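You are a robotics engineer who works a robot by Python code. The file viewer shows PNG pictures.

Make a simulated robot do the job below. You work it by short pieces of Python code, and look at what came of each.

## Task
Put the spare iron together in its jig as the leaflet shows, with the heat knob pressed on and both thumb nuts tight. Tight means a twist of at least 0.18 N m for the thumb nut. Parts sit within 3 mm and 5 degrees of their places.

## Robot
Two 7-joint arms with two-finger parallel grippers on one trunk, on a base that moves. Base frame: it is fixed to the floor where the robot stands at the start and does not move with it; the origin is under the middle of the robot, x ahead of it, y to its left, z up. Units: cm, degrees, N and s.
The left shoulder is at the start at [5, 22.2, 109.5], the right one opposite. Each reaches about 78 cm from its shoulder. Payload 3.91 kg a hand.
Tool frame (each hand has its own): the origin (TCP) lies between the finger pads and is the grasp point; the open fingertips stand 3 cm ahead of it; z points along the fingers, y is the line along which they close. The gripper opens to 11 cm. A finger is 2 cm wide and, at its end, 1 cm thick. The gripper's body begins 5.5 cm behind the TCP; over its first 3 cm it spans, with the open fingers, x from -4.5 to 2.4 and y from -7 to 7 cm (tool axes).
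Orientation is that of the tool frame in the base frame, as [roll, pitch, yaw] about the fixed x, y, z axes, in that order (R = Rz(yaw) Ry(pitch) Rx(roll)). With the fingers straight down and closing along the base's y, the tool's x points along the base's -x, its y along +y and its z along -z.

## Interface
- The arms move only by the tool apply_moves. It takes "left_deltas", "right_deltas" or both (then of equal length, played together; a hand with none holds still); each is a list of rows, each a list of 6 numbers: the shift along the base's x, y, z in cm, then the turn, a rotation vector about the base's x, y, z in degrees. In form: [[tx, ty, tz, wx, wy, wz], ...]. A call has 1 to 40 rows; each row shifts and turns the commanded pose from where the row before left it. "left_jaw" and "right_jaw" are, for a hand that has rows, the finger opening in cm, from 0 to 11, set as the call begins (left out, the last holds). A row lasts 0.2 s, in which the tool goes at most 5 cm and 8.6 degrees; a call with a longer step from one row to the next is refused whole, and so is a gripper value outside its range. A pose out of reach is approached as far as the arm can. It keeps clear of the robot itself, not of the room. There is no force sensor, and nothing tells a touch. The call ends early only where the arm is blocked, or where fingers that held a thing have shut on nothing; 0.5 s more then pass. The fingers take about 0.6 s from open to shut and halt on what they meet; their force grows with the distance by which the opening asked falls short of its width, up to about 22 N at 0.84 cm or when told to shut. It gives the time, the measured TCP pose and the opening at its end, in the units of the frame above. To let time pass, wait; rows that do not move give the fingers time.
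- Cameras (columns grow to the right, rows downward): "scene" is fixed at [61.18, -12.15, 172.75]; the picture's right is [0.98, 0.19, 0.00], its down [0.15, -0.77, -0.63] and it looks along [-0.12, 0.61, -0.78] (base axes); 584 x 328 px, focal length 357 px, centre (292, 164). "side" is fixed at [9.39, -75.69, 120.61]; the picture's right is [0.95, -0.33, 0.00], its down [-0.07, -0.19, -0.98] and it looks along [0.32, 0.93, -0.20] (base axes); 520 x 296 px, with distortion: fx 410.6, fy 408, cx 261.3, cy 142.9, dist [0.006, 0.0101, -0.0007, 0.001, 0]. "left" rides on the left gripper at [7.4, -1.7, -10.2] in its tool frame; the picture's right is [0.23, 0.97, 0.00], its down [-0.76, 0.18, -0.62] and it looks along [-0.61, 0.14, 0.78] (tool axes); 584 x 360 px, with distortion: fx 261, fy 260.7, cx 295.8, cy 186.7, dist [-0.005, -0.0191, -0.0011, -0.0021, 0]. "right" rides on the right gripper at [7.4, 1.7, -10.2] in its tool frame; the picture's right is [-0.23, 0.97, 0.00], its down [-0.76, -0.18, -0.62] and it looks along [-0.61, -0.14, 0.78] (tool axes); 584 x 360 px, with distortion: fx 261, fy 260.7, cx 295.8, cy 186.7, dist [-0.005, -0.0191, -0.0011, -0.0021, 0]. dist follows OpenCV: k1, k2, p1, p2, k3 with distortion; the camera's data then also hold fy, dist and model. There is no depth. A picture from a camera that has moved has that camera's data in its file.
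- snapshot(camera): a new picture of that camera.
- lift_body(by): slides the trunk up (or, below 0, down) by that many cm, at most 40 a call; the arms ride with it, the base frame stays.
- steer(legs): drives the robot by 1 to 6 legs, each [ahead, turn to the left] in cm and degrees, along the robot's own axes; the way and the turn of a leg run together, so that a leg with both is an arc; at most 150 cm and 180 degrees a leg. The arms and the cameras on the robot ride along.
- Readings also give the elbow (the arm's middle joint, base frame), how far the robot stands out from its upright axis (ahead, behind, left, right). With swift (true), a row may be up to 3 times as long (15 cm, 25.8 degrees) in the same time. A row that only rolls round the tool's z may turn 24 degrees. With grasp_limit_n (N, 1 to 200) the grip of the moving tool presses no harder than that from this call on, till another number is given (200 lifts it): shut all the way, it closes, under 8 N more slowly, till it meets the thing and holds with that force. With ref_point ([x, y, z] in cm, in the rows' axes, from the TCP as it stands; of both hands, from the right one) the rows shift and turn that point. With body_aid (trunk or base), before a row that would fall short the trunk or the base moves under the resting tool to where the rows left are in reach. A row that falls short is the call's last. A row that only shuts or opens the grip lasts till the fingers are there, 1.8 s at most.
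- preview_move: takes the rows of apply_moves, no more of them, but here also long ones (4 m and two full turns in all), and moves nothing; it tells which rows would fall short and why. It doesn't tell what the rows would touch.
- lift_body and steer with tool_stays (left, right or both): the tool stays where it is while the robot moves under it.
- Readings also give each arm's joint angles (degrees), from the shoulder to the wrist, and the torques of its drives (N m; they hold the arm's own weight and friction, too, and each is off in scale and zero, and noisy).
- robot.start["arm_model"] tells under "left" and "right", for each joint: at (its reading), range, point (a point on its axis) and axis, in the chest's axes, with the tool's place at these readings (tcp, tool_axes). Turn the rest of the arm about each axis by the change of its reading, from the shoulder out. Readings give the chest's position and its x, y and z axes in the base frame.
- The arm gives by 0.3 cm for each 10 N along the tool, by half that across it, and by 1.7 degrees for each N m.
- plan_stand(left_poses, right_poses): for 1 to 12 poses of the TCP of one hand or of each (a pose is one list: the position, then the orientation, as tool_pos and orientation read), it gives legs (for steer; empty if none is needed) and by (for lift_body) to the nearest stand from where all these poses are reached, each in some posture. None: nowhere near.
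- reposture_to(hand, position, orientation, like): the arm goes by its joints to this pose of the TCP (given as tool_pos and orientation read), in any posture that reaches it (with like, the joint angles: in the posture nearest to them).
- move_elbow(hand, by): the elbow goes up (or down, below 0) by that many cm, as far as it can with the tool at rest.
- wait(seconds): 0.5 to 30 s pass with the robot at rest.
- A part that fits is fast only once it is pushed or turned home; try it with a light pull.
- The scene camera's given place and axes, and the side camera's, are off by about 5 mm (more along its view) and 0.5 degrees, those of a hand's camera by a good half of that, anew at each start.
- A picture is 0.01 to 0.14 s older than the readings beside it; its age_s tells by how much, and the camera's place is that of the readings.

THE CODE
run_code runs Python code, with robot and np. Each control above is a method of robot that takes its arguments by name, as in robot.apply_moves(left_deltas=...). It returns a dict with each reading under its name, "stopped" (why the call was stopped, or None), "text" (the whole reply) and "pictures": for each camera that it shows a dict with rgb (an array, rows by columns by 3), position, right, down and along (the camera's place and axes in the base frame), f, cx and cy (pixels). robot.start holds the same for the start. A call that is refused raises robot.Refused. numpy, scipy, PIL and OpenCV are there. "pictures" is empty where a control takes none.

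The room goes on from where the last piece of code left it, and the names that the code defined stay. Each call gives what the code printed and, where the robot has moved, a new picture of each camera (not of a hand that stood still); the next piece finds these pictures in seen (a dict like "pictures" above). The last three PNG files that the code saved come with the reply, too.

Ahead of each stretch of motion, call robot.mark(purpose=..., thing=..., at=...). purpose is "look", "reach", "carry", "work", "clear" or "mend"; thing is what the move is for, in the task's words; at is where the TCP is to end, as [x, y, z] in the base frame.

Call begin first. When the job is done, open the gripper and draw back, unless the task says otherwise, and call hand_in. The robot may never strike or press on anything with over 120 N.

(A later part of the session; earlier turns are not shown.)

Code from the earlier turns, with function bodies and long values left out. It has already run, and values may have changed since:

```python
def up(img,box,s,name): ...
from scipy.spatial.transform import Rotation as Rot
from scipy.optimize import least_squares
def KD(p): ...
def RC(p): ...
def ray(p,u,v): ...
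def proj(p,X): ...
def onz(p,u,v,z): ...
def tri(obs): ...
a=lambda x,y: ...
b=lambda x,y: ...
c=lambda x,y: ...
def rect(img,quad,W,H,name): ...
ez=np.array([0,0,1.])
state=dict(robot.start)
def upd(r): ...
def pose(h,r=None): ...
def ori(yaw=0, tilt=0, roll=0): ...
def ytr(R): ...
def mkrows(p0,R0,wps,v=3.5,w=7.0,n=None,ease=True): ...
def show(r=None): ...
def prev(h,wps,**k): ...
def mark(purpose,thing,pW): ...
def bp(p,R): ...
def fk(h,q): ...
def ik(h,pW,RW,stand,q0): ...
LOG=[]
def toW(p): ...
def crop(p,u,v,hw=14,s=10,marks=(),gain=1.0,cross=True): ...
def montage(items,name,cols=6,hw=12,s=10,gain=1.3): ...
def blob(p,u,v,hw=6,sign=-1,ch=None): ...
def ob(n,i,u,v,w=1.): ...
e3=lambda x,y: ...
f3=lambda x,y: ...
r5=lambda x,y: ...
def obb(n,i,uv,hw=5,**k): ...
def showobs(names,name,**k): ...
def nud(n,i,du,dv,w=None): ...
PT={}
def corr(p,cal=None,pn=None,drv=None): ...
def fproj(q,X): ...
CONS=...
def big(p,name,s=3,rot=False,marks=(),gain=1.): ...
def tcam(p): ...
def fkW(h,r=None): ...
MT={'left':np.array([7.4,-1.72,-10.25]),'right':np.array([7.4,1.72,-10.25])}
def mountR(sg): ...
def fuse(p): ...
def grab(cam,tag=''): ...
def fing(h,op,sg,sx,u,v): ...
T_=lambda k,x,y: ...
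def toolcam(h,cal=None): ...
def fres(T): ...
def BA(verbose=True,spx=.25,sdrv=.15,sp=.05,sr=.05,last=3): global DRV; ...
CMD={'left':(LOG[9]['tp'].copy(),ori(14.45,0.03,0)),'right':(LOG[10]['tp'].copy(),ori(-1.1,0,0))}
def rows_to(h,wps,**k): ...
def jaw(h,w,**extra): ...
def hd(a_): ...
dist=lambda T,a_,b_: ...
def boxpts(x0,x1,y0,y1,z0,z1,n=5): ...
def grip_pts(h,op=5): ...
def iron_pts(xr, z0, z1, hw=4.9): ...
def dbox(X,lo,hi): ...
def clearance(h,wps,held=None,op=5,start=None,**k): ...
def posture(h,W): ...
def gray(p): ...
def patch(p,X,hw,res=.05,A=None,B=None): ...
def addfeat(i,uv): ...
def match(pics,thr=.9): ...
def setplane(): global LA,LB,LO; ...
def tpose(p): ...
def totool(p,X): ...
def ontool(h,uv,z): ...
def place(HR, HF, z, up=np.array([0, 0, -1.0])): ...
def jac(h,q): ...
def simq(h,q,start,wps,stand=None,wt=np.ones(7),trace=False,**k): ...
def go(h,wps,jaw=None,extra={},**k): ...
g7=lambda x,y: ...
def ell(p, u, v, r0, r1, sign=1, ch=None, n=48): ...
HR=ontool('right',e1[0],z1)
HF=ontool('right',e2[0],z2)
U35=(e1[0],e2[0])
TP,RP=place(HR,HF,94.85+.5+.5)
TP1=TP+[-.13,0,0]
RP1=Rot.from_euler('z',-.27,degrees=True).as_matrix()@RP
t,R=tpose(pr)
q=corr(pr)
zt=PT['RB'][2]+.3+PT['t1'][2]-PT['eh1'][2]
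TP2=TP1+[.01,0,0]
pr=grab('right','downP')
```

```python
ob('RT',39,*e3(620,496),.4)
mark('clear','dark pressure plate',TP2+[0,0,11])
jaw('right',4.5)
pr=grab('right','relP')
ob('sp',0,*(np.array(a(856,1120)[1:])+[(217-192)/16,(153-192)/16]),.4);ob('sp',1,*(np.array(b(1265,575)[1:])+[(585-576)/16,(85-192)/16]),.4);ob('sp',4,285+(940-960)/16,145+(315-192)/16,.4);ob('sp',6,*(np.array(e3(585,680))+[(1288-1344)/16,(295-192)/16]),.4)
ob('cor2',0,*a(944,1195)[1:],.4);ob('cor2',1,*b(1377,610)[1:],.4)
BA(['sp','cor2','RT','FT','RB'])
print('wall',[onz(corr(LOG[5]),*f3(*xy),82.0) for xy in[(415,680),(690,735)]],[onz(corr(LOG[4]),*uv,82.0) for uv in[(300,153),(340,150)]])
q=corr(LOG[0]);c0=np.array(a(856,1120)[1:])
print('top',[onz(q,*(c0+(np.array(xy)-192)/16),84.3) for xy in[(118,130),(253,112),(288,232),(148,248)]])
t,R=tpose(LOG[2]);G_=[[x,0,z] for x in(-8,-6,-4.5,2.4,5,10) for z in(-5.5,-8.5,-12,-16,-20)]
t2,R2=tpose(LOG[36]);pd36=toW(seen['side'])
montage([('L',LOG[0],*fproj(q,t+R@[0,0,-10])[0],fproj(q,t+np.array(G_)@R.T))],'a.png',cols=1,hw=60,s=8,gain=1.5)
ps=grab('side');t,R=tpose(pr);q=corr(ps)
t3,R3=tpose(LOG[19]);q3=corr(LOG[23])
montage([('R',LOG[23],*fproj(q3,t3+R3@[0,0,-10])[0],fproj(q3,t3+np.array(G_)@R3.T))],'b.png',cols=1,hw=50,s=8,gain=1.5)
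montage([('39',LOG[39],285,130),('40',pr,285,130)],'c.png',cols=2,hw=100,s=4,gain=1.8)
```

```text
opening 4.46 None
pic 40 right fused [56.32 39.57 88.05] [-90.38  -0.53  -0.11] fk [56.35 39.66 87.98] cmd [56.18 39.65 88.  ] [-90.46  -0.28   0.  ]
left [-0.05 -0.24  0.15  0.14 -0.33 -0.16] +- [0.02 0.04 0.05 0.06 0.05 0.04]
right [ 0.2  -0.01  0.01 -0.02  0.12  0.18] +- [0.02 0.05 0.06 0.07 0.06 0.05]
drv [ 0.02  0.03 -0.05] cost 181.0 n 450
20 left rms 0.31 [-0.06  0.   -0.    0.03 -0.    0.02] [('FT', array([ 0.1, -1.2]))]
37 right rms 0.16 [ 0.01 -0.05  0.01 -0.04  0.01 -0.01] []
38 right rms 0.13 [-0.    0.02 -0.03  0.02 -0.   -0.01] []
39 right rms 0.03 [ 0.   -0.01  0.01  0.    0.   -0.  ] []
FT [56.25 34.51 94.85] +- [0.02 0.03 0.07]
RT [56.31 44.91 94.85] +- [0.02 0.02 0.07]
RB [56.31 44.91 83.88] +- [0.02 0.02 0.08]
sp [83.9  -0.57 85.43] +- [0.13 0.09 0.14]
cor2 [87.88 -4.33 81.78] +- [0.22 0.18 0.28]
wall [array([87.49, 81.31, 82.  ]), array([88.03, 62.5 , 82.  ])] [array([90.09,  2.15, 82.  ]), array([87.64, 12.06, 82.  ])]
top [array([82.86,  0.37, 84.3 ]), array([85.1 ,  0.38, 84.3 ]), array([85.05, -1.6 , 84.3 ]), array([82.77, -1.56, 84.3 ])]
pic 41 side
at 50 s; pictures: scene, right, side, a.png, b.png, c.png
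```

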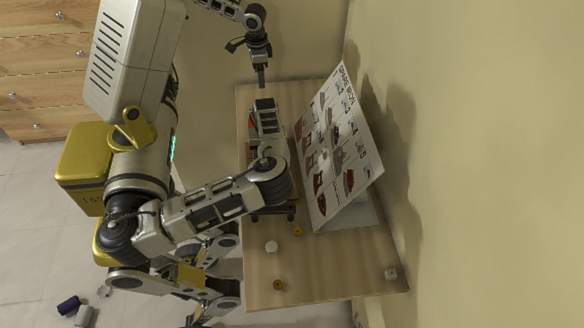

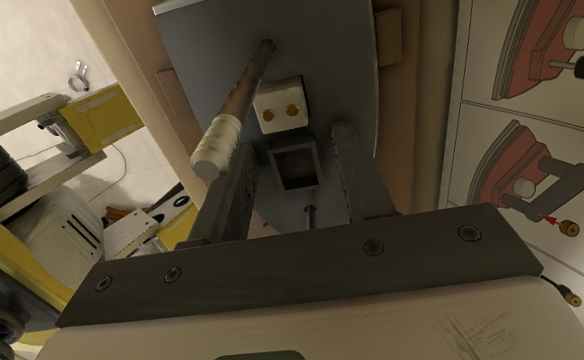

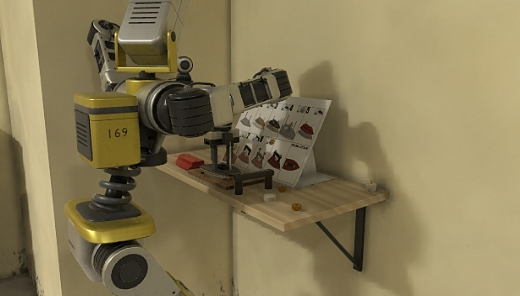

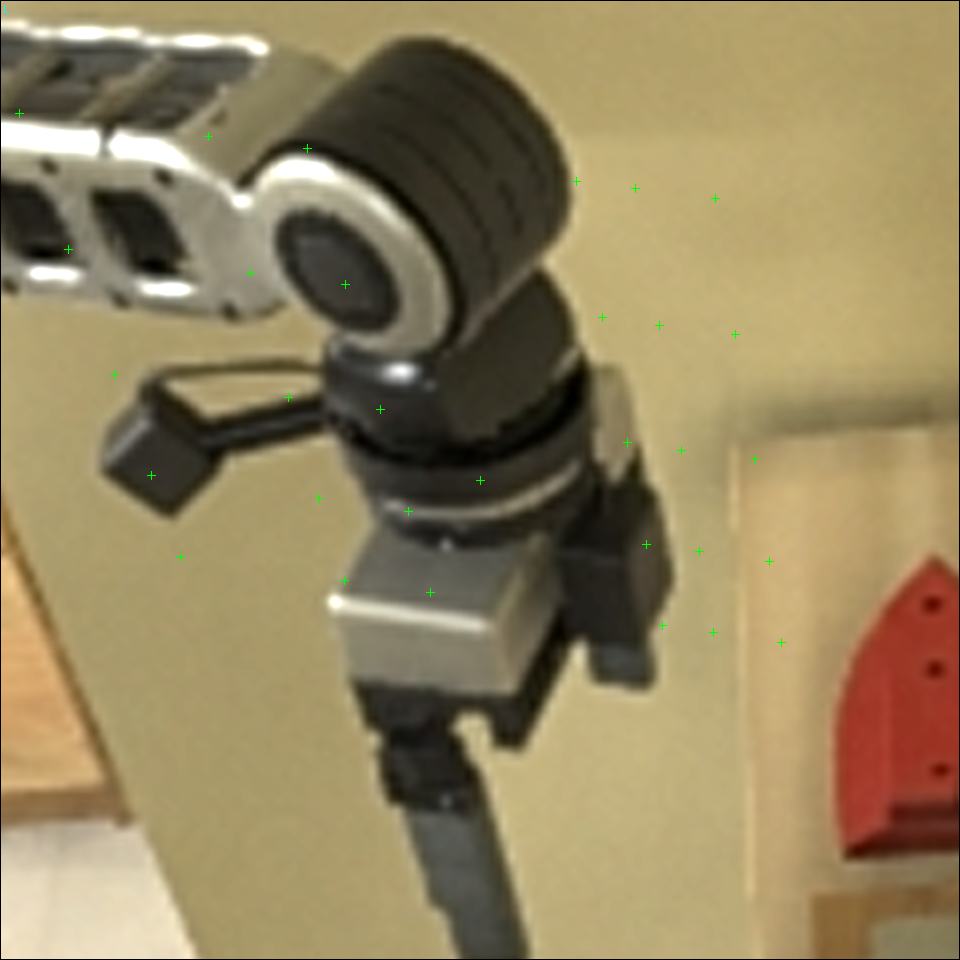

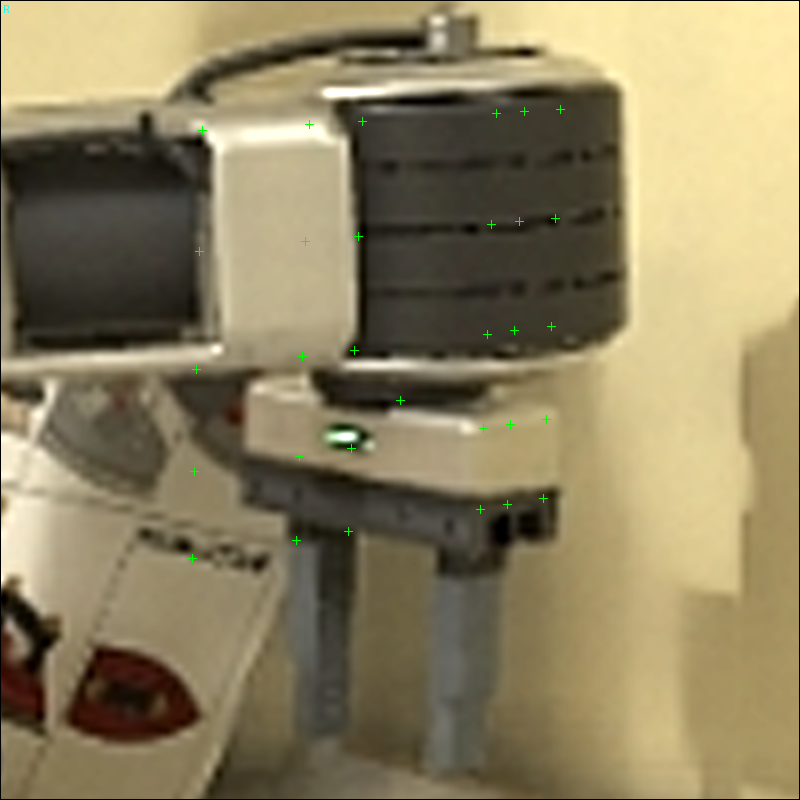

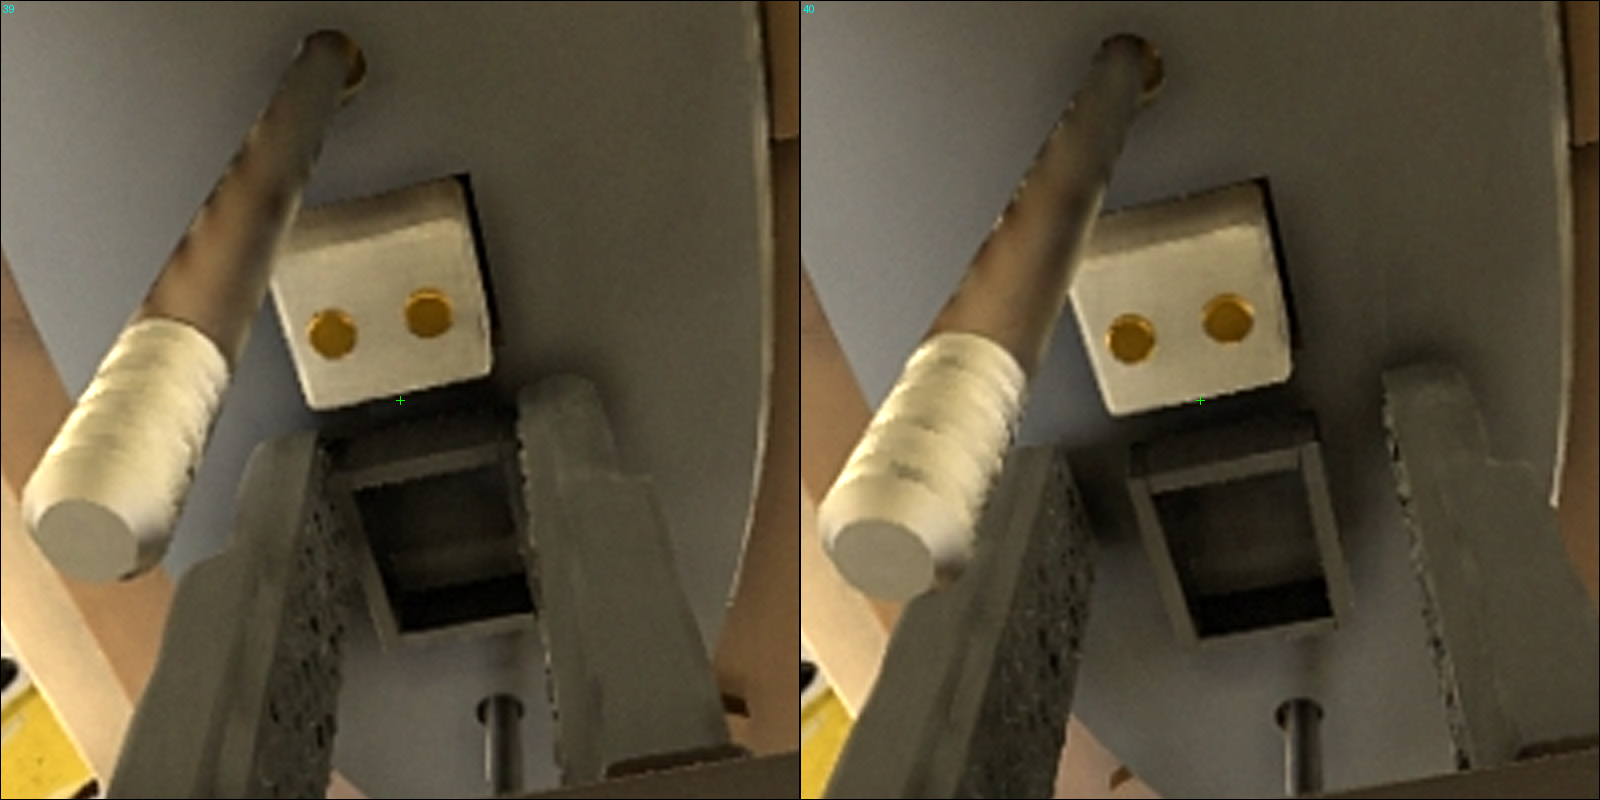

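```python
def grip_pts(h,op=5): return np.vstack([boxpts(-1,1,-op/2-1,op/2+1,-5.5,3),boxpts(-2.6,2.4,-7,7,-10,-5.5),boxpts(-4.5,2.4,-3,3,-8.5,-5.5),boxpts(-5.3,0,-3,3,-14,-7.5),boxpts(-4.5,4.5,-4.5,4.5,-23,-11),MT[h]+boxpts(-1.,3,-2,2,-3,1,3)])
GT=np.array([83.93,-.58,83.38])-3*ori(0,15)[:,2];print(GT)
W=[(TP2+[0,0,10.8],RP1),([57.5,32,101],ori(-80)),([68,6,99],ori(-25,8)),(GT+[-1.6,0,4.5],ori(-1,15))]
clearance('right',W,v=4.2,w=8);r=prev('right',W+[(GT,ori(-1,15))],v=4.2,w=8)
print(simq('right',state['right_joint angles'],CMD['right'],W)[-1])
if r.get('every row is in reach') is not None or 'every row' in r['text']:
    mark('reach','thermostat',GT)
    go('right',W,v=4.2,w=8,jaw=4.0);show()
    pr=grab('right','hoverT');big(pr,'a.png',marks=fproj(corr(pr),[PT['sp'],PT['cor2']]))
```

```text
[83.15 -0.58 86.28]
18 rows {'leaf': (5.7, 14), 'wallB': (3.4, 17), 'wallL': (33.0, 2), 'rodF': (0.3, 0), 'rodR': (2.6, 0), 'red': (11.4, 0), 'handle': (9.3, 9), 'jig': (2.1, 0), 'other': (7.9, 2)}
every row is in reach
(array([  93.26,   38.75,  -96.41,   70.12,  -94.09,   73.96, -147.67]), array([ 50.74, -13.15, 110.62]))
t 53.7 stopped None
left [ 56.02  64.97 100.15] [4.8 0.2 0.1] open 7.5 elbow [ 29.6   71.32 129.06] 
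   q [1.2, 131.0, -8.5, 117.0, 125.8, -67.7, 22.1] tau [5.7, 8.0, 4.05, -3.31, 0.01, -0.11, -0.04]
right [81.5  -0.55 90.78] [-1.  14.7 -0. ] open 3.98 elbow [ 50.76 -13.25 110.6 ] 
   q [93.0, 38.6, -96.1, 70.1, -94.2, 74.3, -147.7] tau [16.16, 0.77, 6.74, -0.23, -0.2, -0.22, 0.13]
pic 42 right fused [81.52 -0.56 90.84] [-0.83 14.68 -0.07] fk [81.51 -0.44 90.93] cmd [81.55 -0.58 90.78] [-1. 15.  0.]
at 54 s; pictures: scene, right, side, a.png
```

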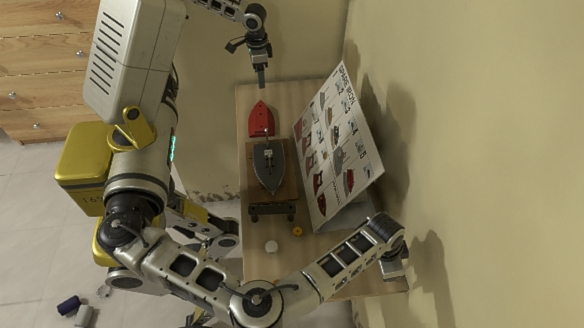

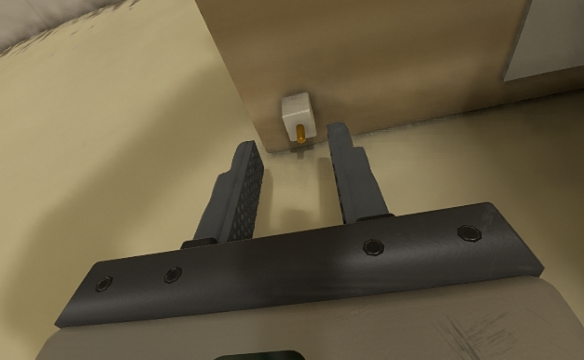

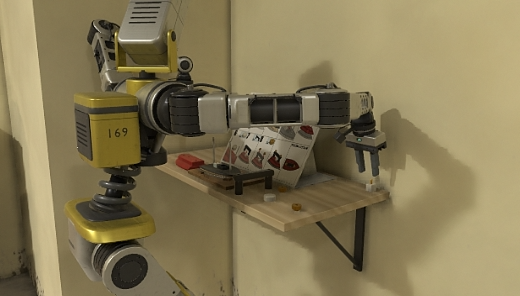

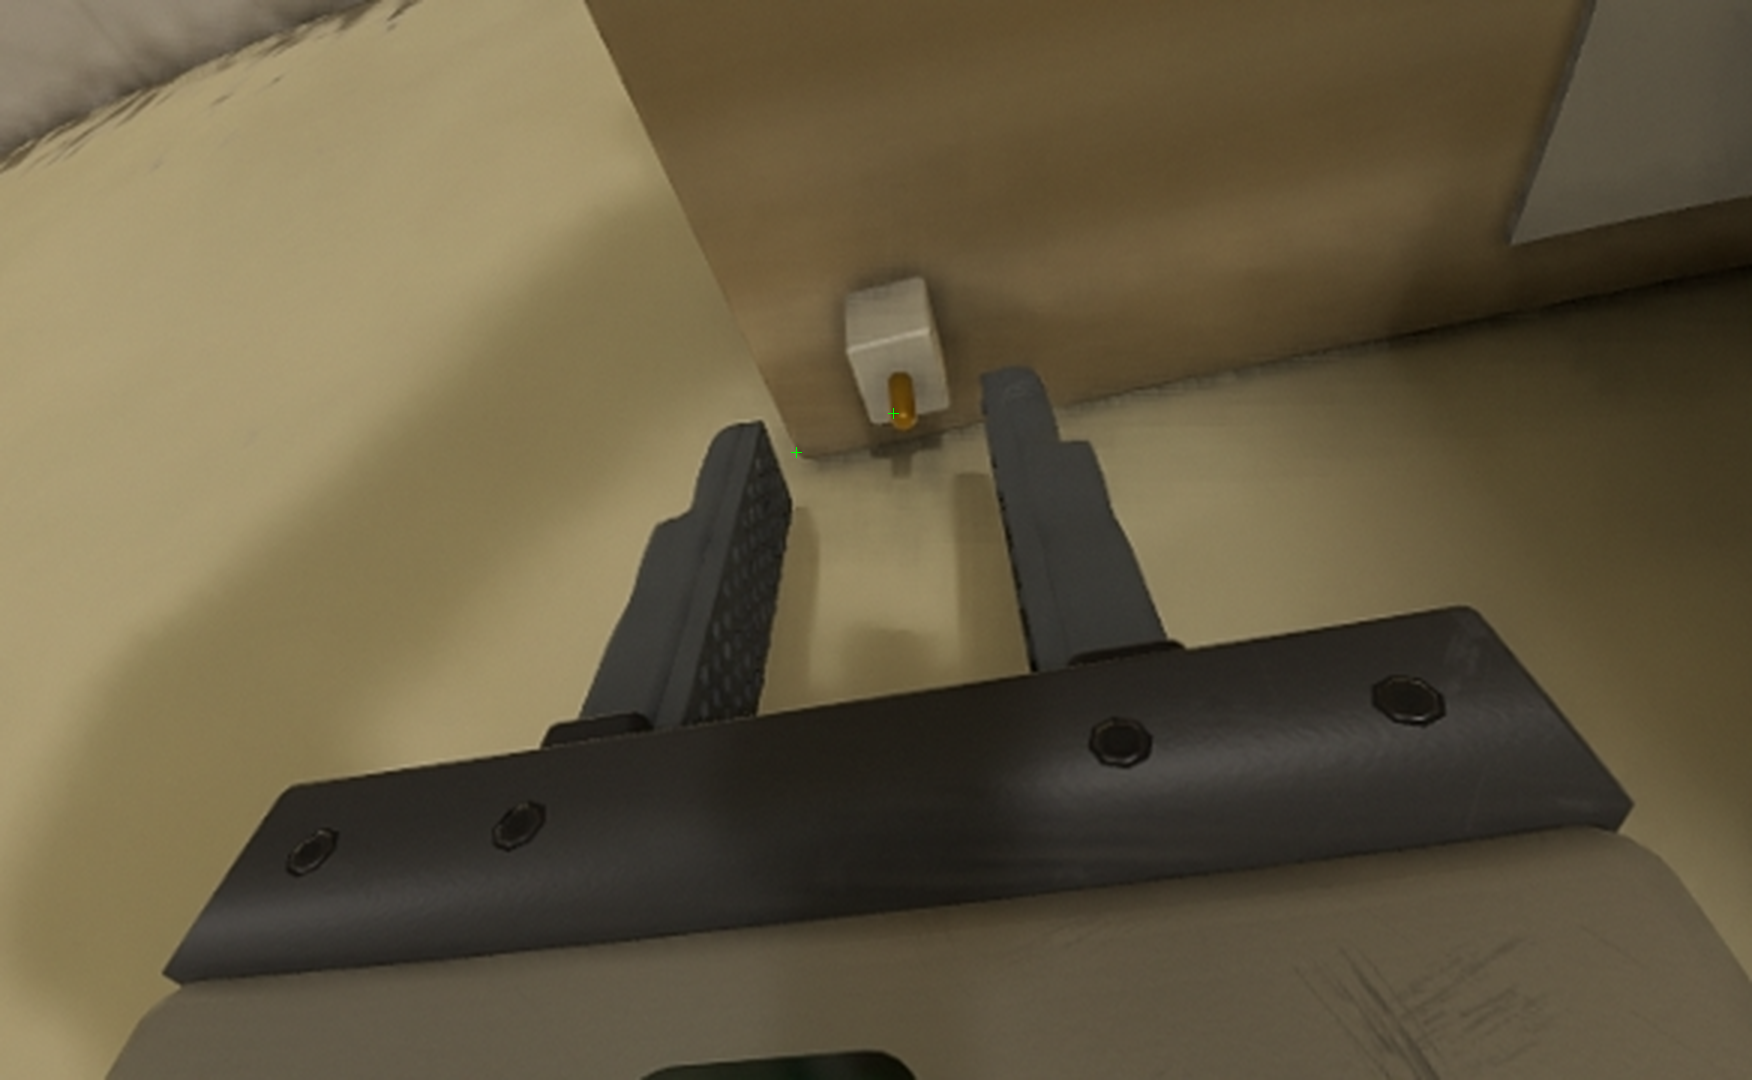

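```python
montage([('T',pr,299,117)],'a.png',cols=1,hw=32,s=14,gain=1.4)
```

```text
at 54 s; pictures: a.png
```

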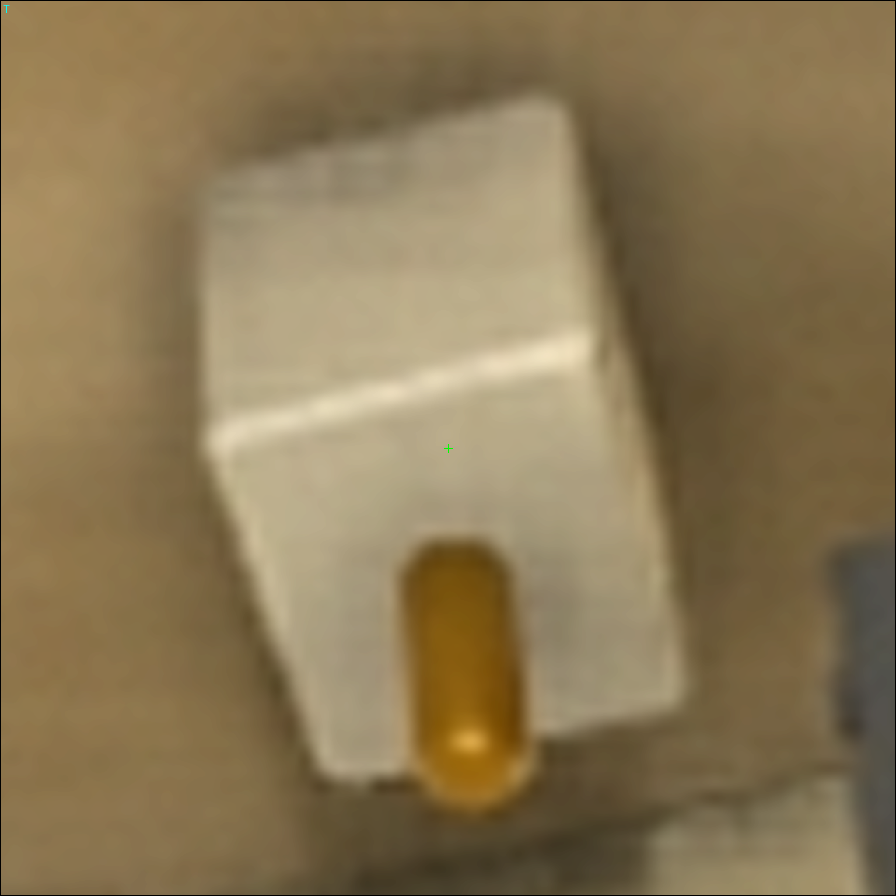

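```python
m14=lambda c_,xy,n=448,s=14:np.array(c_)+(np.array(xy,float)-n)/s
UV=np.array([m14((299,117),xy) for xy in[(198,178),(562,88),(204,448),(604,345),(326,794),(690,705)]])
SG=np.array([[-1,-1,0],[-1,1,0],[-1,-1,1],[-1,1,1],[1,-1,1],[1,1,1]])
q=corr(pr)
def boxm(x,z0=82.0): return np.array([x[0],x[1],z0])+(SG*[x[3]/2,x[4]/2,x[5]])@Rot.from_euler('z',x[2],degrees=True).as_matrix().T
r=least_squares(lambda x:(fproj(q,boxm(x))-UV).ravel(),[84,-.4,0,2.4,1.8,2.2]);print(r.x,r.fun);TH=r.x
print('spindle base',onz(q,*m14((299,117),(456,585)),82+TH[5]))
for z in(85.4,85.6,85.8): print(onz(q,*m14((299,117),(474,775)),z))
print('wall',onz(q,*e3(803,460),82),onz(q,*e3(1300,355),82))
GT=np.array([TH[0],TH[1],83.4])-3*ori(TH[2],15)[:,2];print(GT)
go('right',[(GT+[-.3,0,1.8],ori(TH[2],15)),(GT,ori(TH[2],15))],v=1.8)
pr=grab('right','preT');q=corr(pr);c_=fproj(q,boxm(TH)).mean(0);print(c_)
montage([('T',pr,*c_,fproj(q,boxm(TH)))],'a.png',cols=1,hw=56,s=8,gain=1.4)
```

```text
[84.04 -0.35  0.55  2.37  2.    2.21] [-0.24  0.1   0.19 -0.12 -0.06 -0.21 -0.17  0.32  0.21 -0.35  0.1   0.24]
spindle base [84.06 -0.36 84.21]
[84.26 -0.39 85.4 ]
[84.07 -0.36 85.6 ]
[83.89 -0.33 85.8 ]
wall [88.01 -4.15 82.  ] [88.01 10.22 82.  ]
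[83.26 -0.36 86.3 ]
pic 43 right fused [83.29 -0.31 86.48] [ 0.46 14.81 -0.14] fk [83.26 -0.19 86.6 ] cmd [83.26 -0.36 86.3 ] [ 0.55 15.    0.  ]
[290.74 140.08]
at 55 s; pictures: scene, right, side, a.png
```

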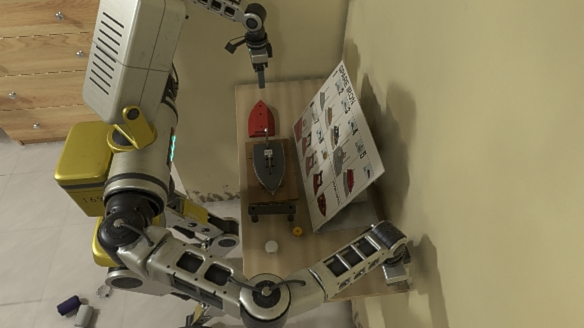

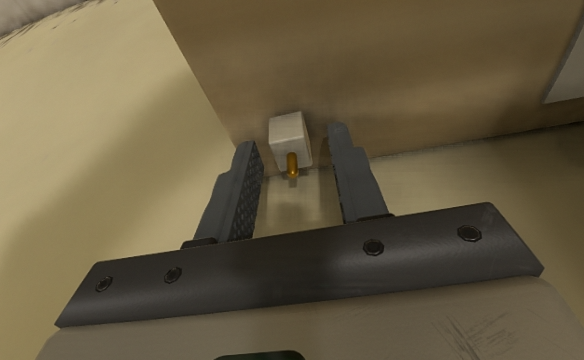

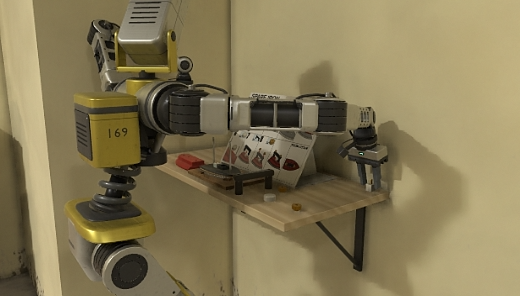

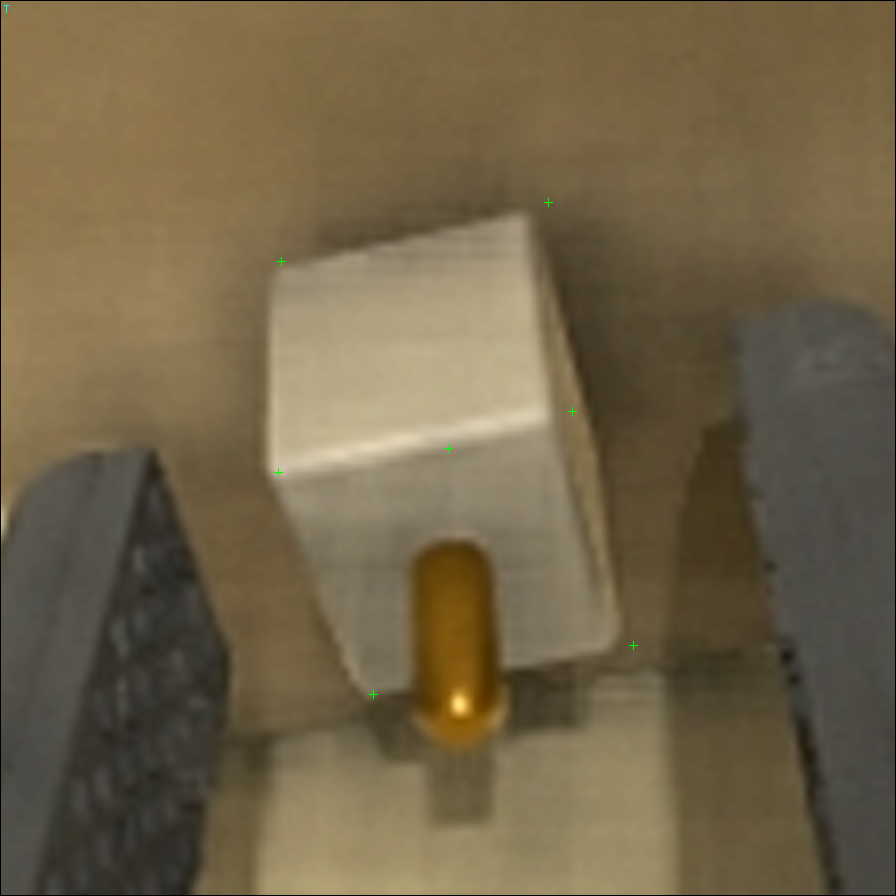

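```python
print(state['chest position'],state['chest axes'],state['right_joint torques'])
UV=np.array([m14(c_,xy,448,8) for xy in[(272,269),(531,210),(267,474),(556,410),(364,697),(620,648)]])
q=corr(pr)
r=least_squares(lambda x:(fproj(q,boxm(x))-UV).ravel(),[84,-.4,0,2.4,1.8,2.2]);print(r.x,r.fun);TH2=r.x
print('spindle base',onz(q,*m14(c_,(452,568),448,8),82+TH2[5]),[onz(q,*m14(c_,(461,722),448,8),z) for z in(85.5,85.6)])
t,R=tpose(pr);print('tip corners',t+R@[1,0,3],t+R@[-1,0,3])
```

```text
[12.32, 32.45, 109.7] [[0.9528, 0.3035, 0.0], [-0.3035, 0.9528, 0.0], [0.0, 0.0, 1.0]] [16.48, 1.18, 6.61, -0.22, -0.17, -0.27, 0.15]
[84.1  -0.45  0.85  2.41  1.97  2.14] [-0.22 -0.    0.27 -0.03  0.   -0.18 -0.18  0.26  0.17 -0.03 -0.03 -0.03]
spindle base [84.13 -0.46 84.14] [array([84.2 , -0.48, 85.5 ]), array([84.08, -0.46, 85.6 ])]
tip corners [83.09 -0.32 83.33] [85.03 -0.31 83.84]
at 55 s; pictures: none, as the robot has not moved
```

```python
GT2=GT+[.05,-.12,-.2];RT_=ori(.8,15)
go('right',[(GT2,RT_)],n=1)
jaw('right',0)
pr=grab('right','gripT');print(state['chest position'])
montage([('T',pr,*c_,fproj(corr(pr),boxm(TH2)))],'a.png',cols=1,hw=56,s=8,gain=1.4)
montage([('P',LOG[40],295,165)],'b.png',cols=1,hw=32,s=14,gain=3)
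```

```text
opening 1.88 None
pic 44 right fused [83.36 -0.46 86.21] [ 0.95 14.81 -0.19] fk [83.3  -0.4  86.25] cmd [83.31 -0.48 86.1 ] [ 0.8 15.   0. ]
[12.32, 32.44, 109.7]
at 56 s; pictures: scene, right, side, a.png, b.png
```

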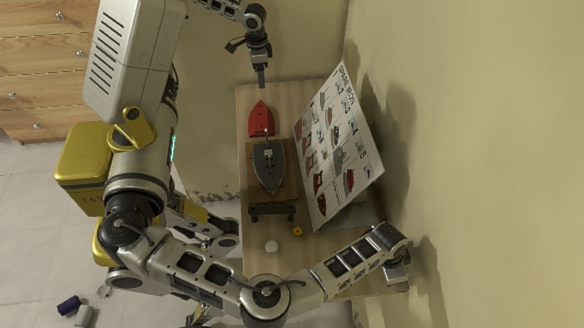

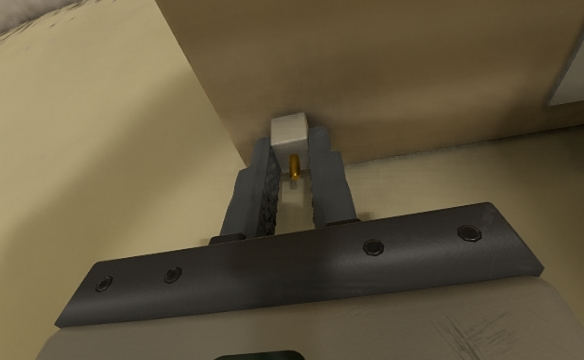

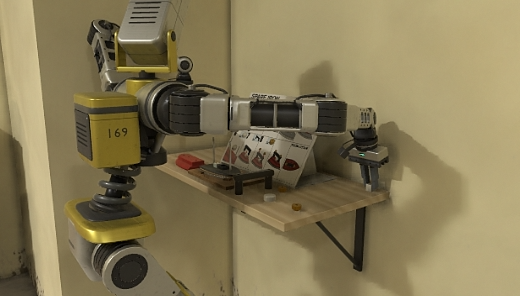

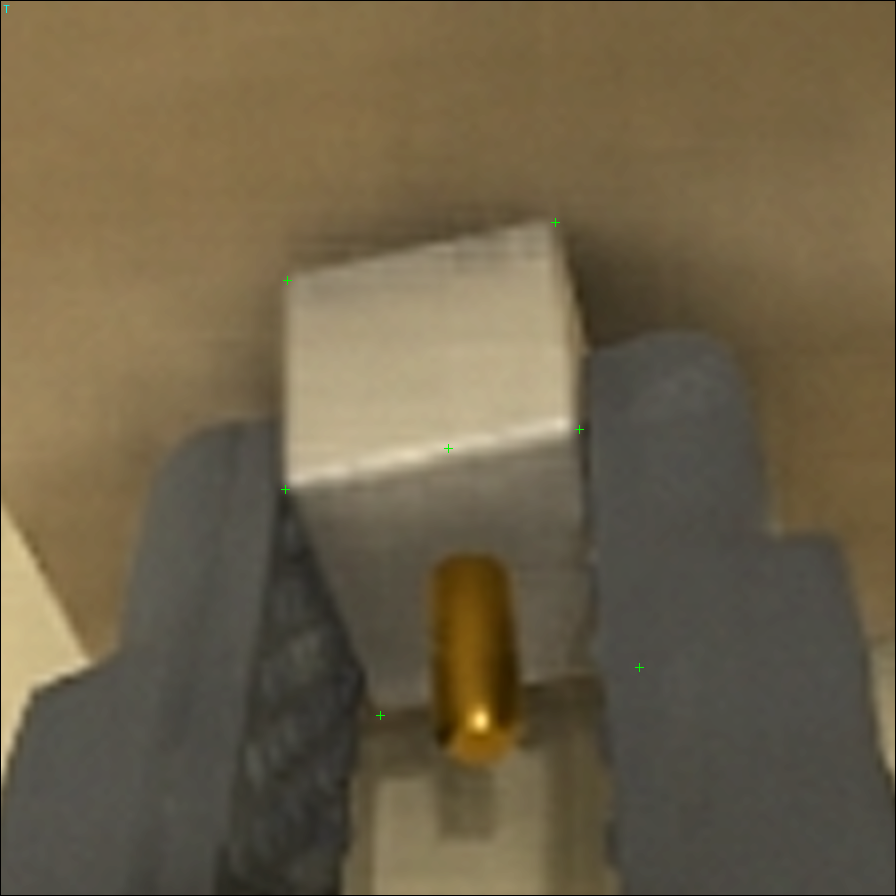

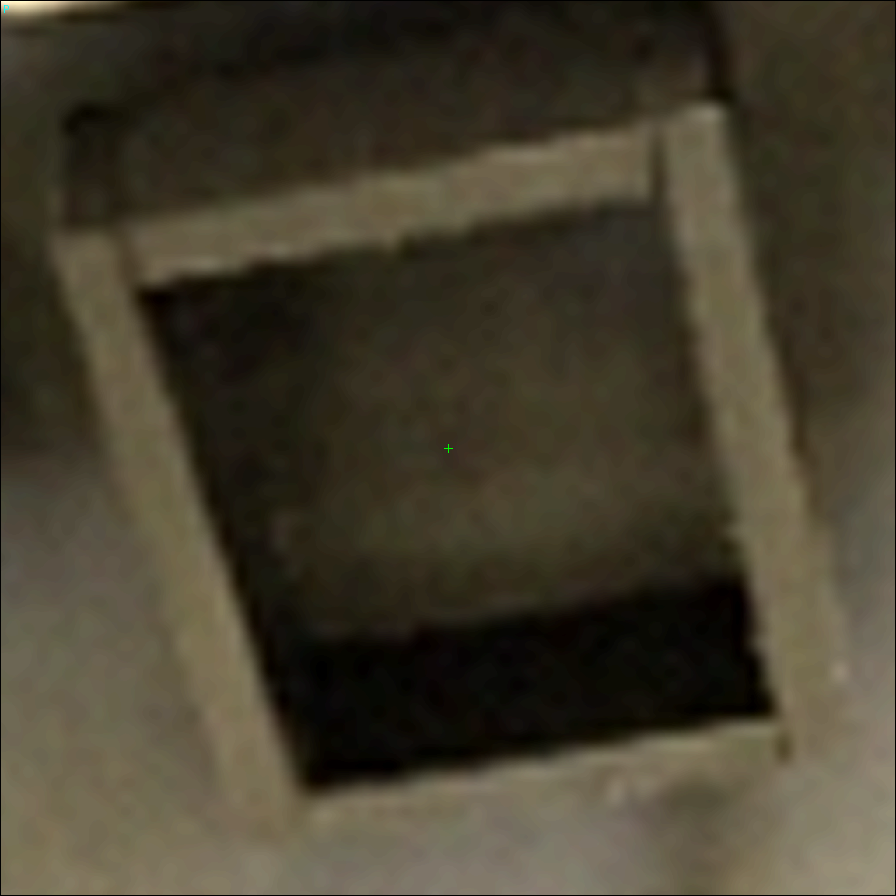

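```python
i=40
ob('RT',40,*m14((285,130),(1081-200,561),400,4),.4)
for n,xy39,xy40 in[('t1j',(331,334),(330,339)),('t2j',(428,313),(428,319))]:
    obb(n,39,m14((285,130),xy39,400,4),10,ch=[0,0,1]);obb(n,40,m14((285,130),xy40,400,4),10,ch=[0,0,1])
ob('t1j',27,99.19,119.34);ob('t1j',31,131.18,113.2);ob('t2j',31,137.68,124.11)
CONS.append(lambda T:[(T['t1j'][2]-T['t2j'][2])/.01])
BA(['t1j','t2j','RT','FT','RB'],last=2)
q=corr(LOG[40]);ZP=84.8
PK=np.array([onz(q,*m14((295,165),xy),ZP+1) for xy in[(137,290),(669,196),(783,715),(305,797)]]);print(PK,PK.mean(0),np.linalg.norm(PK-np.roll(PK,1,0),axis=1))
print('holes',onz(q,*m14((285,130),(329,72),400,4),ZP),onz(q,*m14((285,130),(499,715),400,4),ZP))
d=PK[2]+PK[3]-PK[0]-PK[1];print(np.degrees(np.arctan2(d[1],d[0])))
# thermostat in the tool
UV=np.array([m14(c_,xy,448,8) for xy in[(287,277),(553,218),(285,487),(577,426)]]);q=corr(LOG[44])
r=least_squares(lambda x:(fproj(q,boxm([x[0],x[1],.95,*TH2[3:]]))[:4]-UV).ravel(),TH2[:2]);print(r.x,r.fun)
t,R=tpose(LOG[44]);TB=R.T@(np.array([*r.x,82.0])-t);TUP=R.T@ez;print('bottom centre in tool',TB,TUP)
RTj=ori(-90.4,14.85,0);PC=PK.mean(0);TTj=np.array([PC[0],PC[1],ZP])-RTj@TB;print(TTj)
held=TB+boxpts(-1.2,1.2,-1,1,-3.6,0,3)
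W=[(GT2+[-1.5,0,5],RT_),([70,7,98],ori(-28,15)),([61.5,29,98],ori(-82,15)),(TTj+[3,0,6.5],RTj),(TTj+[0,0,3.5],RTj),(TTj+[0,0,1.6],RTj)]
clearance('right',W,held,op=2,v=4,w=8);r=prev('right',W+[(TTj,RTj)])
```

```text
left [-0.05 -0.24  0.15  0.15 -0.32 -0.16] +- [0.02 0.04 0.05 0.06 0.05 0.04]
right [ 0.18 -0.01  0.02 -0.    0.09  0.17] +- [0.02 0.05 0.06 0.07 0.06 0.05]
drv [ 0.02  0.02 -0.04] cost 1738.0 n 461
20 left rms 0.31 [-0.05 -0.    0.    0.03 -0.01  0.02] [('FT', array([ 0.1, -1.2]))]
39 right rms 0.93 [-0.05 -0.05 -0.08  0.06  0.08 -0.02] [('RT', array([2.1, 0.6]))]
40 right rms 77.75 [-0.06  0.13  0.08 -0.07 -0.09  0.03] [('RT', array([-190.4,   -0.7]))]
FT [56.26 34.5  94.85] +- [0.02 0.03 0.07]
RT [56.32 44.9  94.84] +- [0.02 0.02 0.07]
RB [56.32 44.9  83.87] +- [0.02 0.02 0.08]
t1j [55.68 42.33 86.26] +- [0.02 0.04 0.08]
t2j [56.86 42.31 86.26] +- [0.02 0.04 0.08]
[[55.15 39.93 85.8 ]
 [57.3  39.86 85.8 ]
 [57.28 37.23 85.8 ]
 [55.13 37.26 85.8 ]] [56.21 38.57 85.8 ] [2.67 2.15 2.63 2.15]
holes [56.29 44.93 84.8 ] [56.17 34.42 84.8 ]
-90.42970437614593
[84.07 -0.46] [-0.15  0.05  0.16  0.11 -0.14 -0.14  0.12  0.01]
bottom centre in tool [0.39 0.   4.25] [-0.26 -0.   -0.97]
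[56.22 39.28 89.01]
18 rows {'leaf': (4.1, 7), 'wallB': (1.9, 0), 'wallL': (30.3, 17), 'rodF': (1.9, 14), 'rodR': (1.6, 17), 'red': (11.7, 17), 'handle': (5.4, 10), 'jig': (1.9, 17), 'other': (5.5, 15)}
every row is in reach
at 56 s; pictures: scene, side
```

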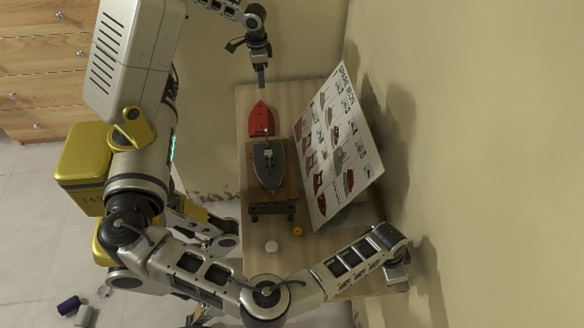

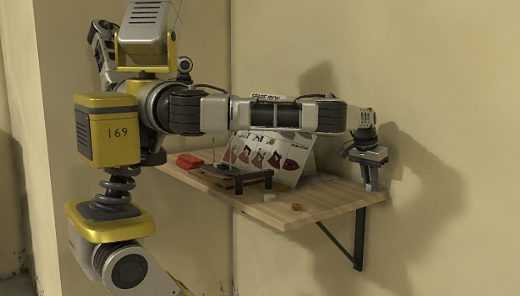

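```python
ob('RT',40,*m14((285,130),(81,561),400,4),.4)
BA(['t1j','t2j','RT','FT','RB'],last=2)
q=corr(LOG[40]);ZP=84.8
PK=np.array([onz(q,*m14((295,165),xy),ZP+1) for xy in[(137,290),(669,196),(783,715),(305,797)]]);print(PK,PK.mean(0))
print('holes',onz(q,*m14((285,130),(329,72),400,4),ZP),onz(q,*m14((285,130),(499,715),400,4),ZP))
PC=PK.mean(0);TTj=np.array([PC[0],PC[1],ZP])-RTj@TB;print(TTj)
TTc=TTj+[-.1,0,-.08];RTc=ori(-90.45,15.15,0.1)
W=[(GT2+[-1.5,0,5],RT_),([70,7,98],ori(-28,15)),([61.5,29,98],ori(-82,15)),(TTc+[3,0,6.5],RTc),(TTc+[0,0,3.5],RTc),(TTc+[0,0,1.6],RTc)]
mark('carry','thermostat',TTj)
go('right',W,v=4,w=8);show()
pr=grab('right','overT');match([pr['i']]);q=corr(pr)
big(pr,'a.png',marks=fproj(q,list(PK)+[PT['RT'],PT['t1j'],PT['t2j']]),gain=1.7)
montage([('T',pr,*c_,fproj(q,PK))],'b.png',cols=1,hw=56,s=8,gain=2)
```

```text
left [-0.05 -0.24  0.15  0.15 -0.32 -0.16] +- [0.02 0.04 0.05 0.06 0.05 0.04]
right [ 0.19 -0.02  0.02  0.01  0.11  0.18] +- [0.02 0.04 0.06 0.07 0.06 0.05]
drv [ 0.02  0.03 -0.04] cost 186.4 n 461
20 left rms 0.31 [-0.06  0.    0.    0.03 -0.    0.02] [('FT', array([ 0.1, -1.2]))]
39 right rms 0.06 [-0.01 -0.04 -0.   -0.    0.01 -0.  ] []
40 right rms 0.1 [-0.01  0.05 -0.03 -0.01  0.    0.  ] []
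FT [56.25 34.51 94.86] +- [0.02 0.03 0.07]
RT [56.31 44.91 94.86] +- [0.02 0.02 0.07]
RB [56.31 44.91 83.88] +- [0.02 0.02 0.08]
t1j [55.71 42.26 86.16] +- [0.02 0.03 0.08]
t2j [56.9  42.24 86.16] +- [0.02 0.03 0.08]
[[55.22 39.9  85.8 ]
 [57.36 39.84 85.8 ]
 [57.33 37.23 85.8 ]
 [55.21 37.26 85.8 ]] [56.28 38.56 85.8 ]
holes [56.35 44.87 84.8 ] [56.24 34.45 84.8 ]
[56.28 39.27 89.01]
t 60.1 stopped None
left [ 56.02  64.97 100.14] [4.8 0.1 0. ] open 7.5 elbow [ 29.6   71.32 129.06] 
   q [1.2, 131.0, -8.5, 117.0, 125.8, -67.7, 22.1] tau [6.69, 8.72, 4.15, -3.49, 0.08, -0.15, -0.03]
right [56.15 39.24 90.51] [-90.3  15.   -0.1] open 1.88 elbow [ 54.15  15.83 113.38] 
   q [98.7, -19.7, -99.8, 72.7, -78.2, 95.4, -0.1] tau [12.37, 1.88, 6.91, -0.85, -0.11, 0.25, 0.16]
pic 45 right fused [56.13 39.24 90.64] [-90.33  15.03  -0.14] fk [56.13 39.31 90.77] cmd [56.18 39.27 90.53] [-90.45  15.15   0.1 ]
45 ['L26', 'L27']
at 60 s; pictures: scene, right, side, a.png, b.png
```

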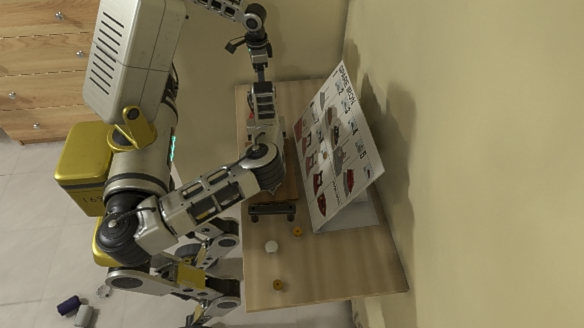

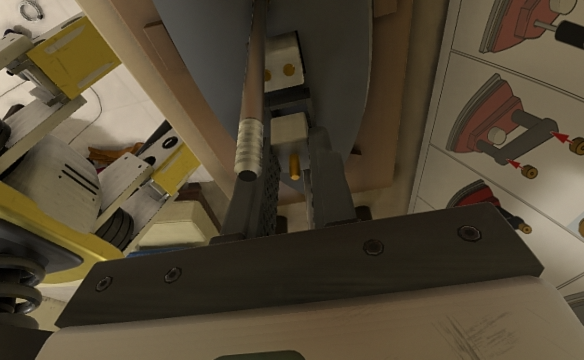

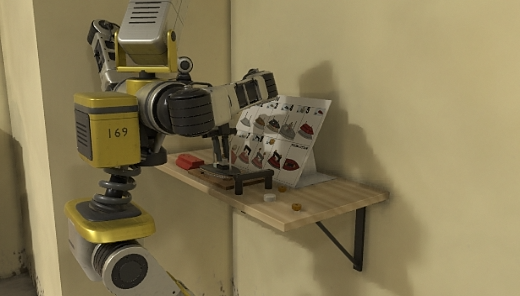

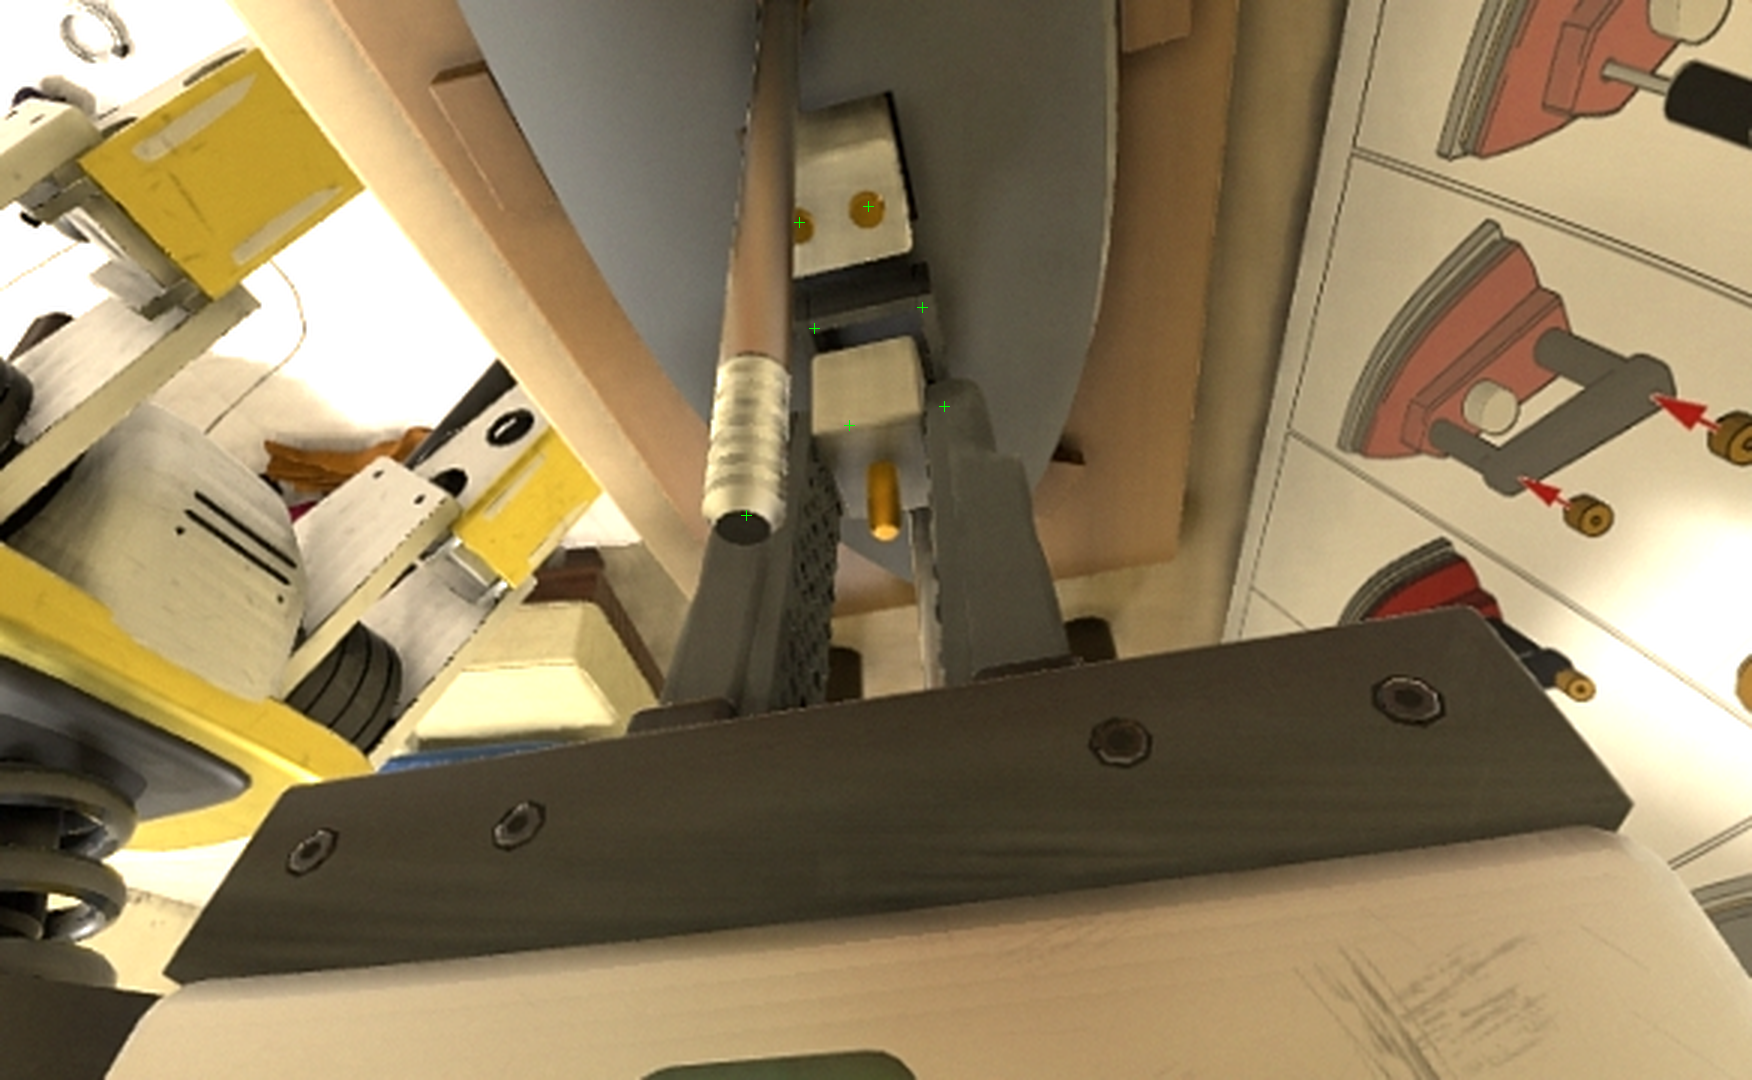

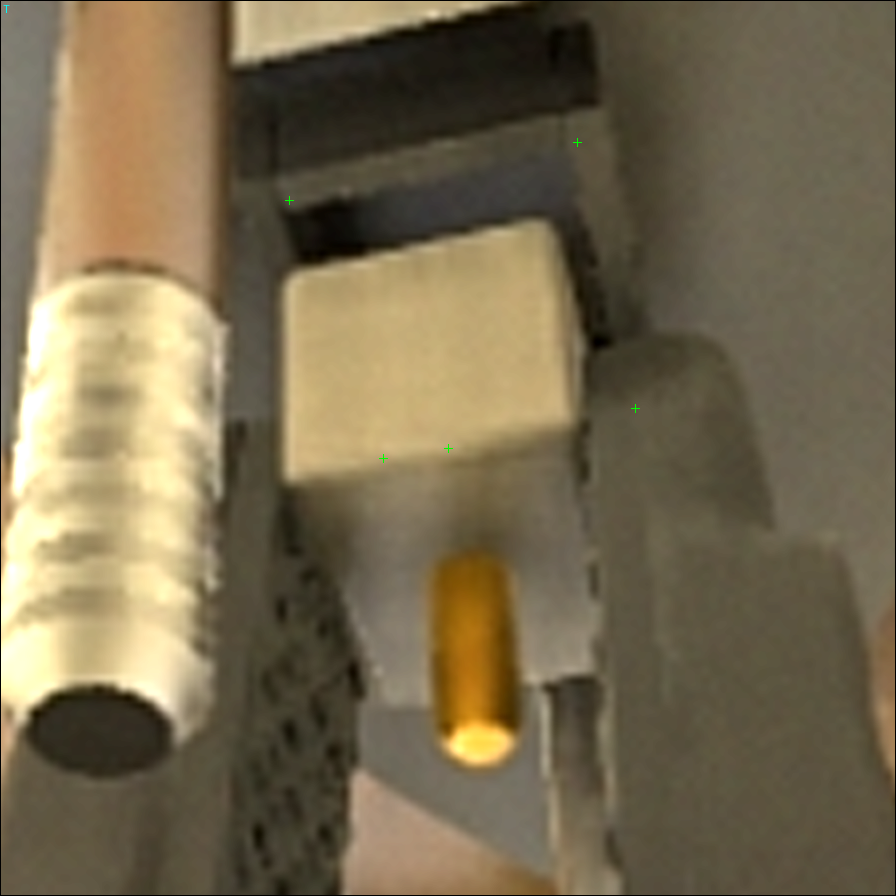

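```python
ob('RT',45,*m14(c_,(101,731),448,8),.4);obb('t2j',45,e3(867,210),10,ch=[0,0,1])
ob('pk0',45,*m14(c_,(284,210),448,8),.5);ob('pk1',45,*m14(c_,(573,149),448,8),.5);ob('pk0',40,*m14((295,165),(137,290)),.5);ob('pk1',40,*m14((295,165),(669,196)),.5)
PT['pk0'],PT['pk1']=PK[0],PK[1]
CONS.append(lambda T:[(T['pk0'][2]-85.8)/.07,(T['pk1'][2]-T['pk0'][2])/.01])
BA(['t2j','RT','pk0','pk1'],last=2)
PK=np.array([onz(corr(LOG[40]),*m14((295,165),xy),PT['pk0'][2]) for xy in[(137,290),(669,196),(783,715),(305,797)]]);PC=PK.mean(0)
t,R=tpose(pr);print('pocket',PC,'thermo bottom',t+R@TB,ytr(R))
```

```text
left [-0.05 -0.23  0.14  0.16 -0.32 -0.16] +- [0.02 0.04 0.05 0.06 0.05 0.04]
right [ 0.2  -0.01  0.02 -0.    0.12  0.18] +- [0.02 0.04 0.05 0.07 0.06 0.05]
drv [ 0.02  0.03 -0.04] cost 195.7 n 473
20 left rms 0.31 [-0.06 -0.    0.01  0.03 -0.01  0.02] [('FT', array([ 0.1, -1.2]))]
21 left rms 0.2 [ 0.04 -0.02  0.01 -0.05 -0.01 -0.02] [('L26', array([0.4, 0.5]))]
40 right rms 0.09 [-0.02  0.04 -0.04 -0.    0.01 -0.  ] []
45 right rms 0.16 [ 0.01 -0.   -0.1   0.01  0.01 -0.  ] []
RT [56.31 44.91 94.88] +- [0.02 0.02 0.06]
t2j [56.89 42.25 86.19] +- [0.02 0.03 0.07]
pk0 [55.2  39.9  85.79] +- [0.04 0.06 0.07]
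pk1 [57.34 39.84 85.79] +- [0.03 0.06 0.07]
pocket [56.27 38.55 85.79] thermo bottom [56.13 38.51 86.33] [-90.33  15.02  -0.15]
at 60 s; pictures: none, as the robot has not moved
```

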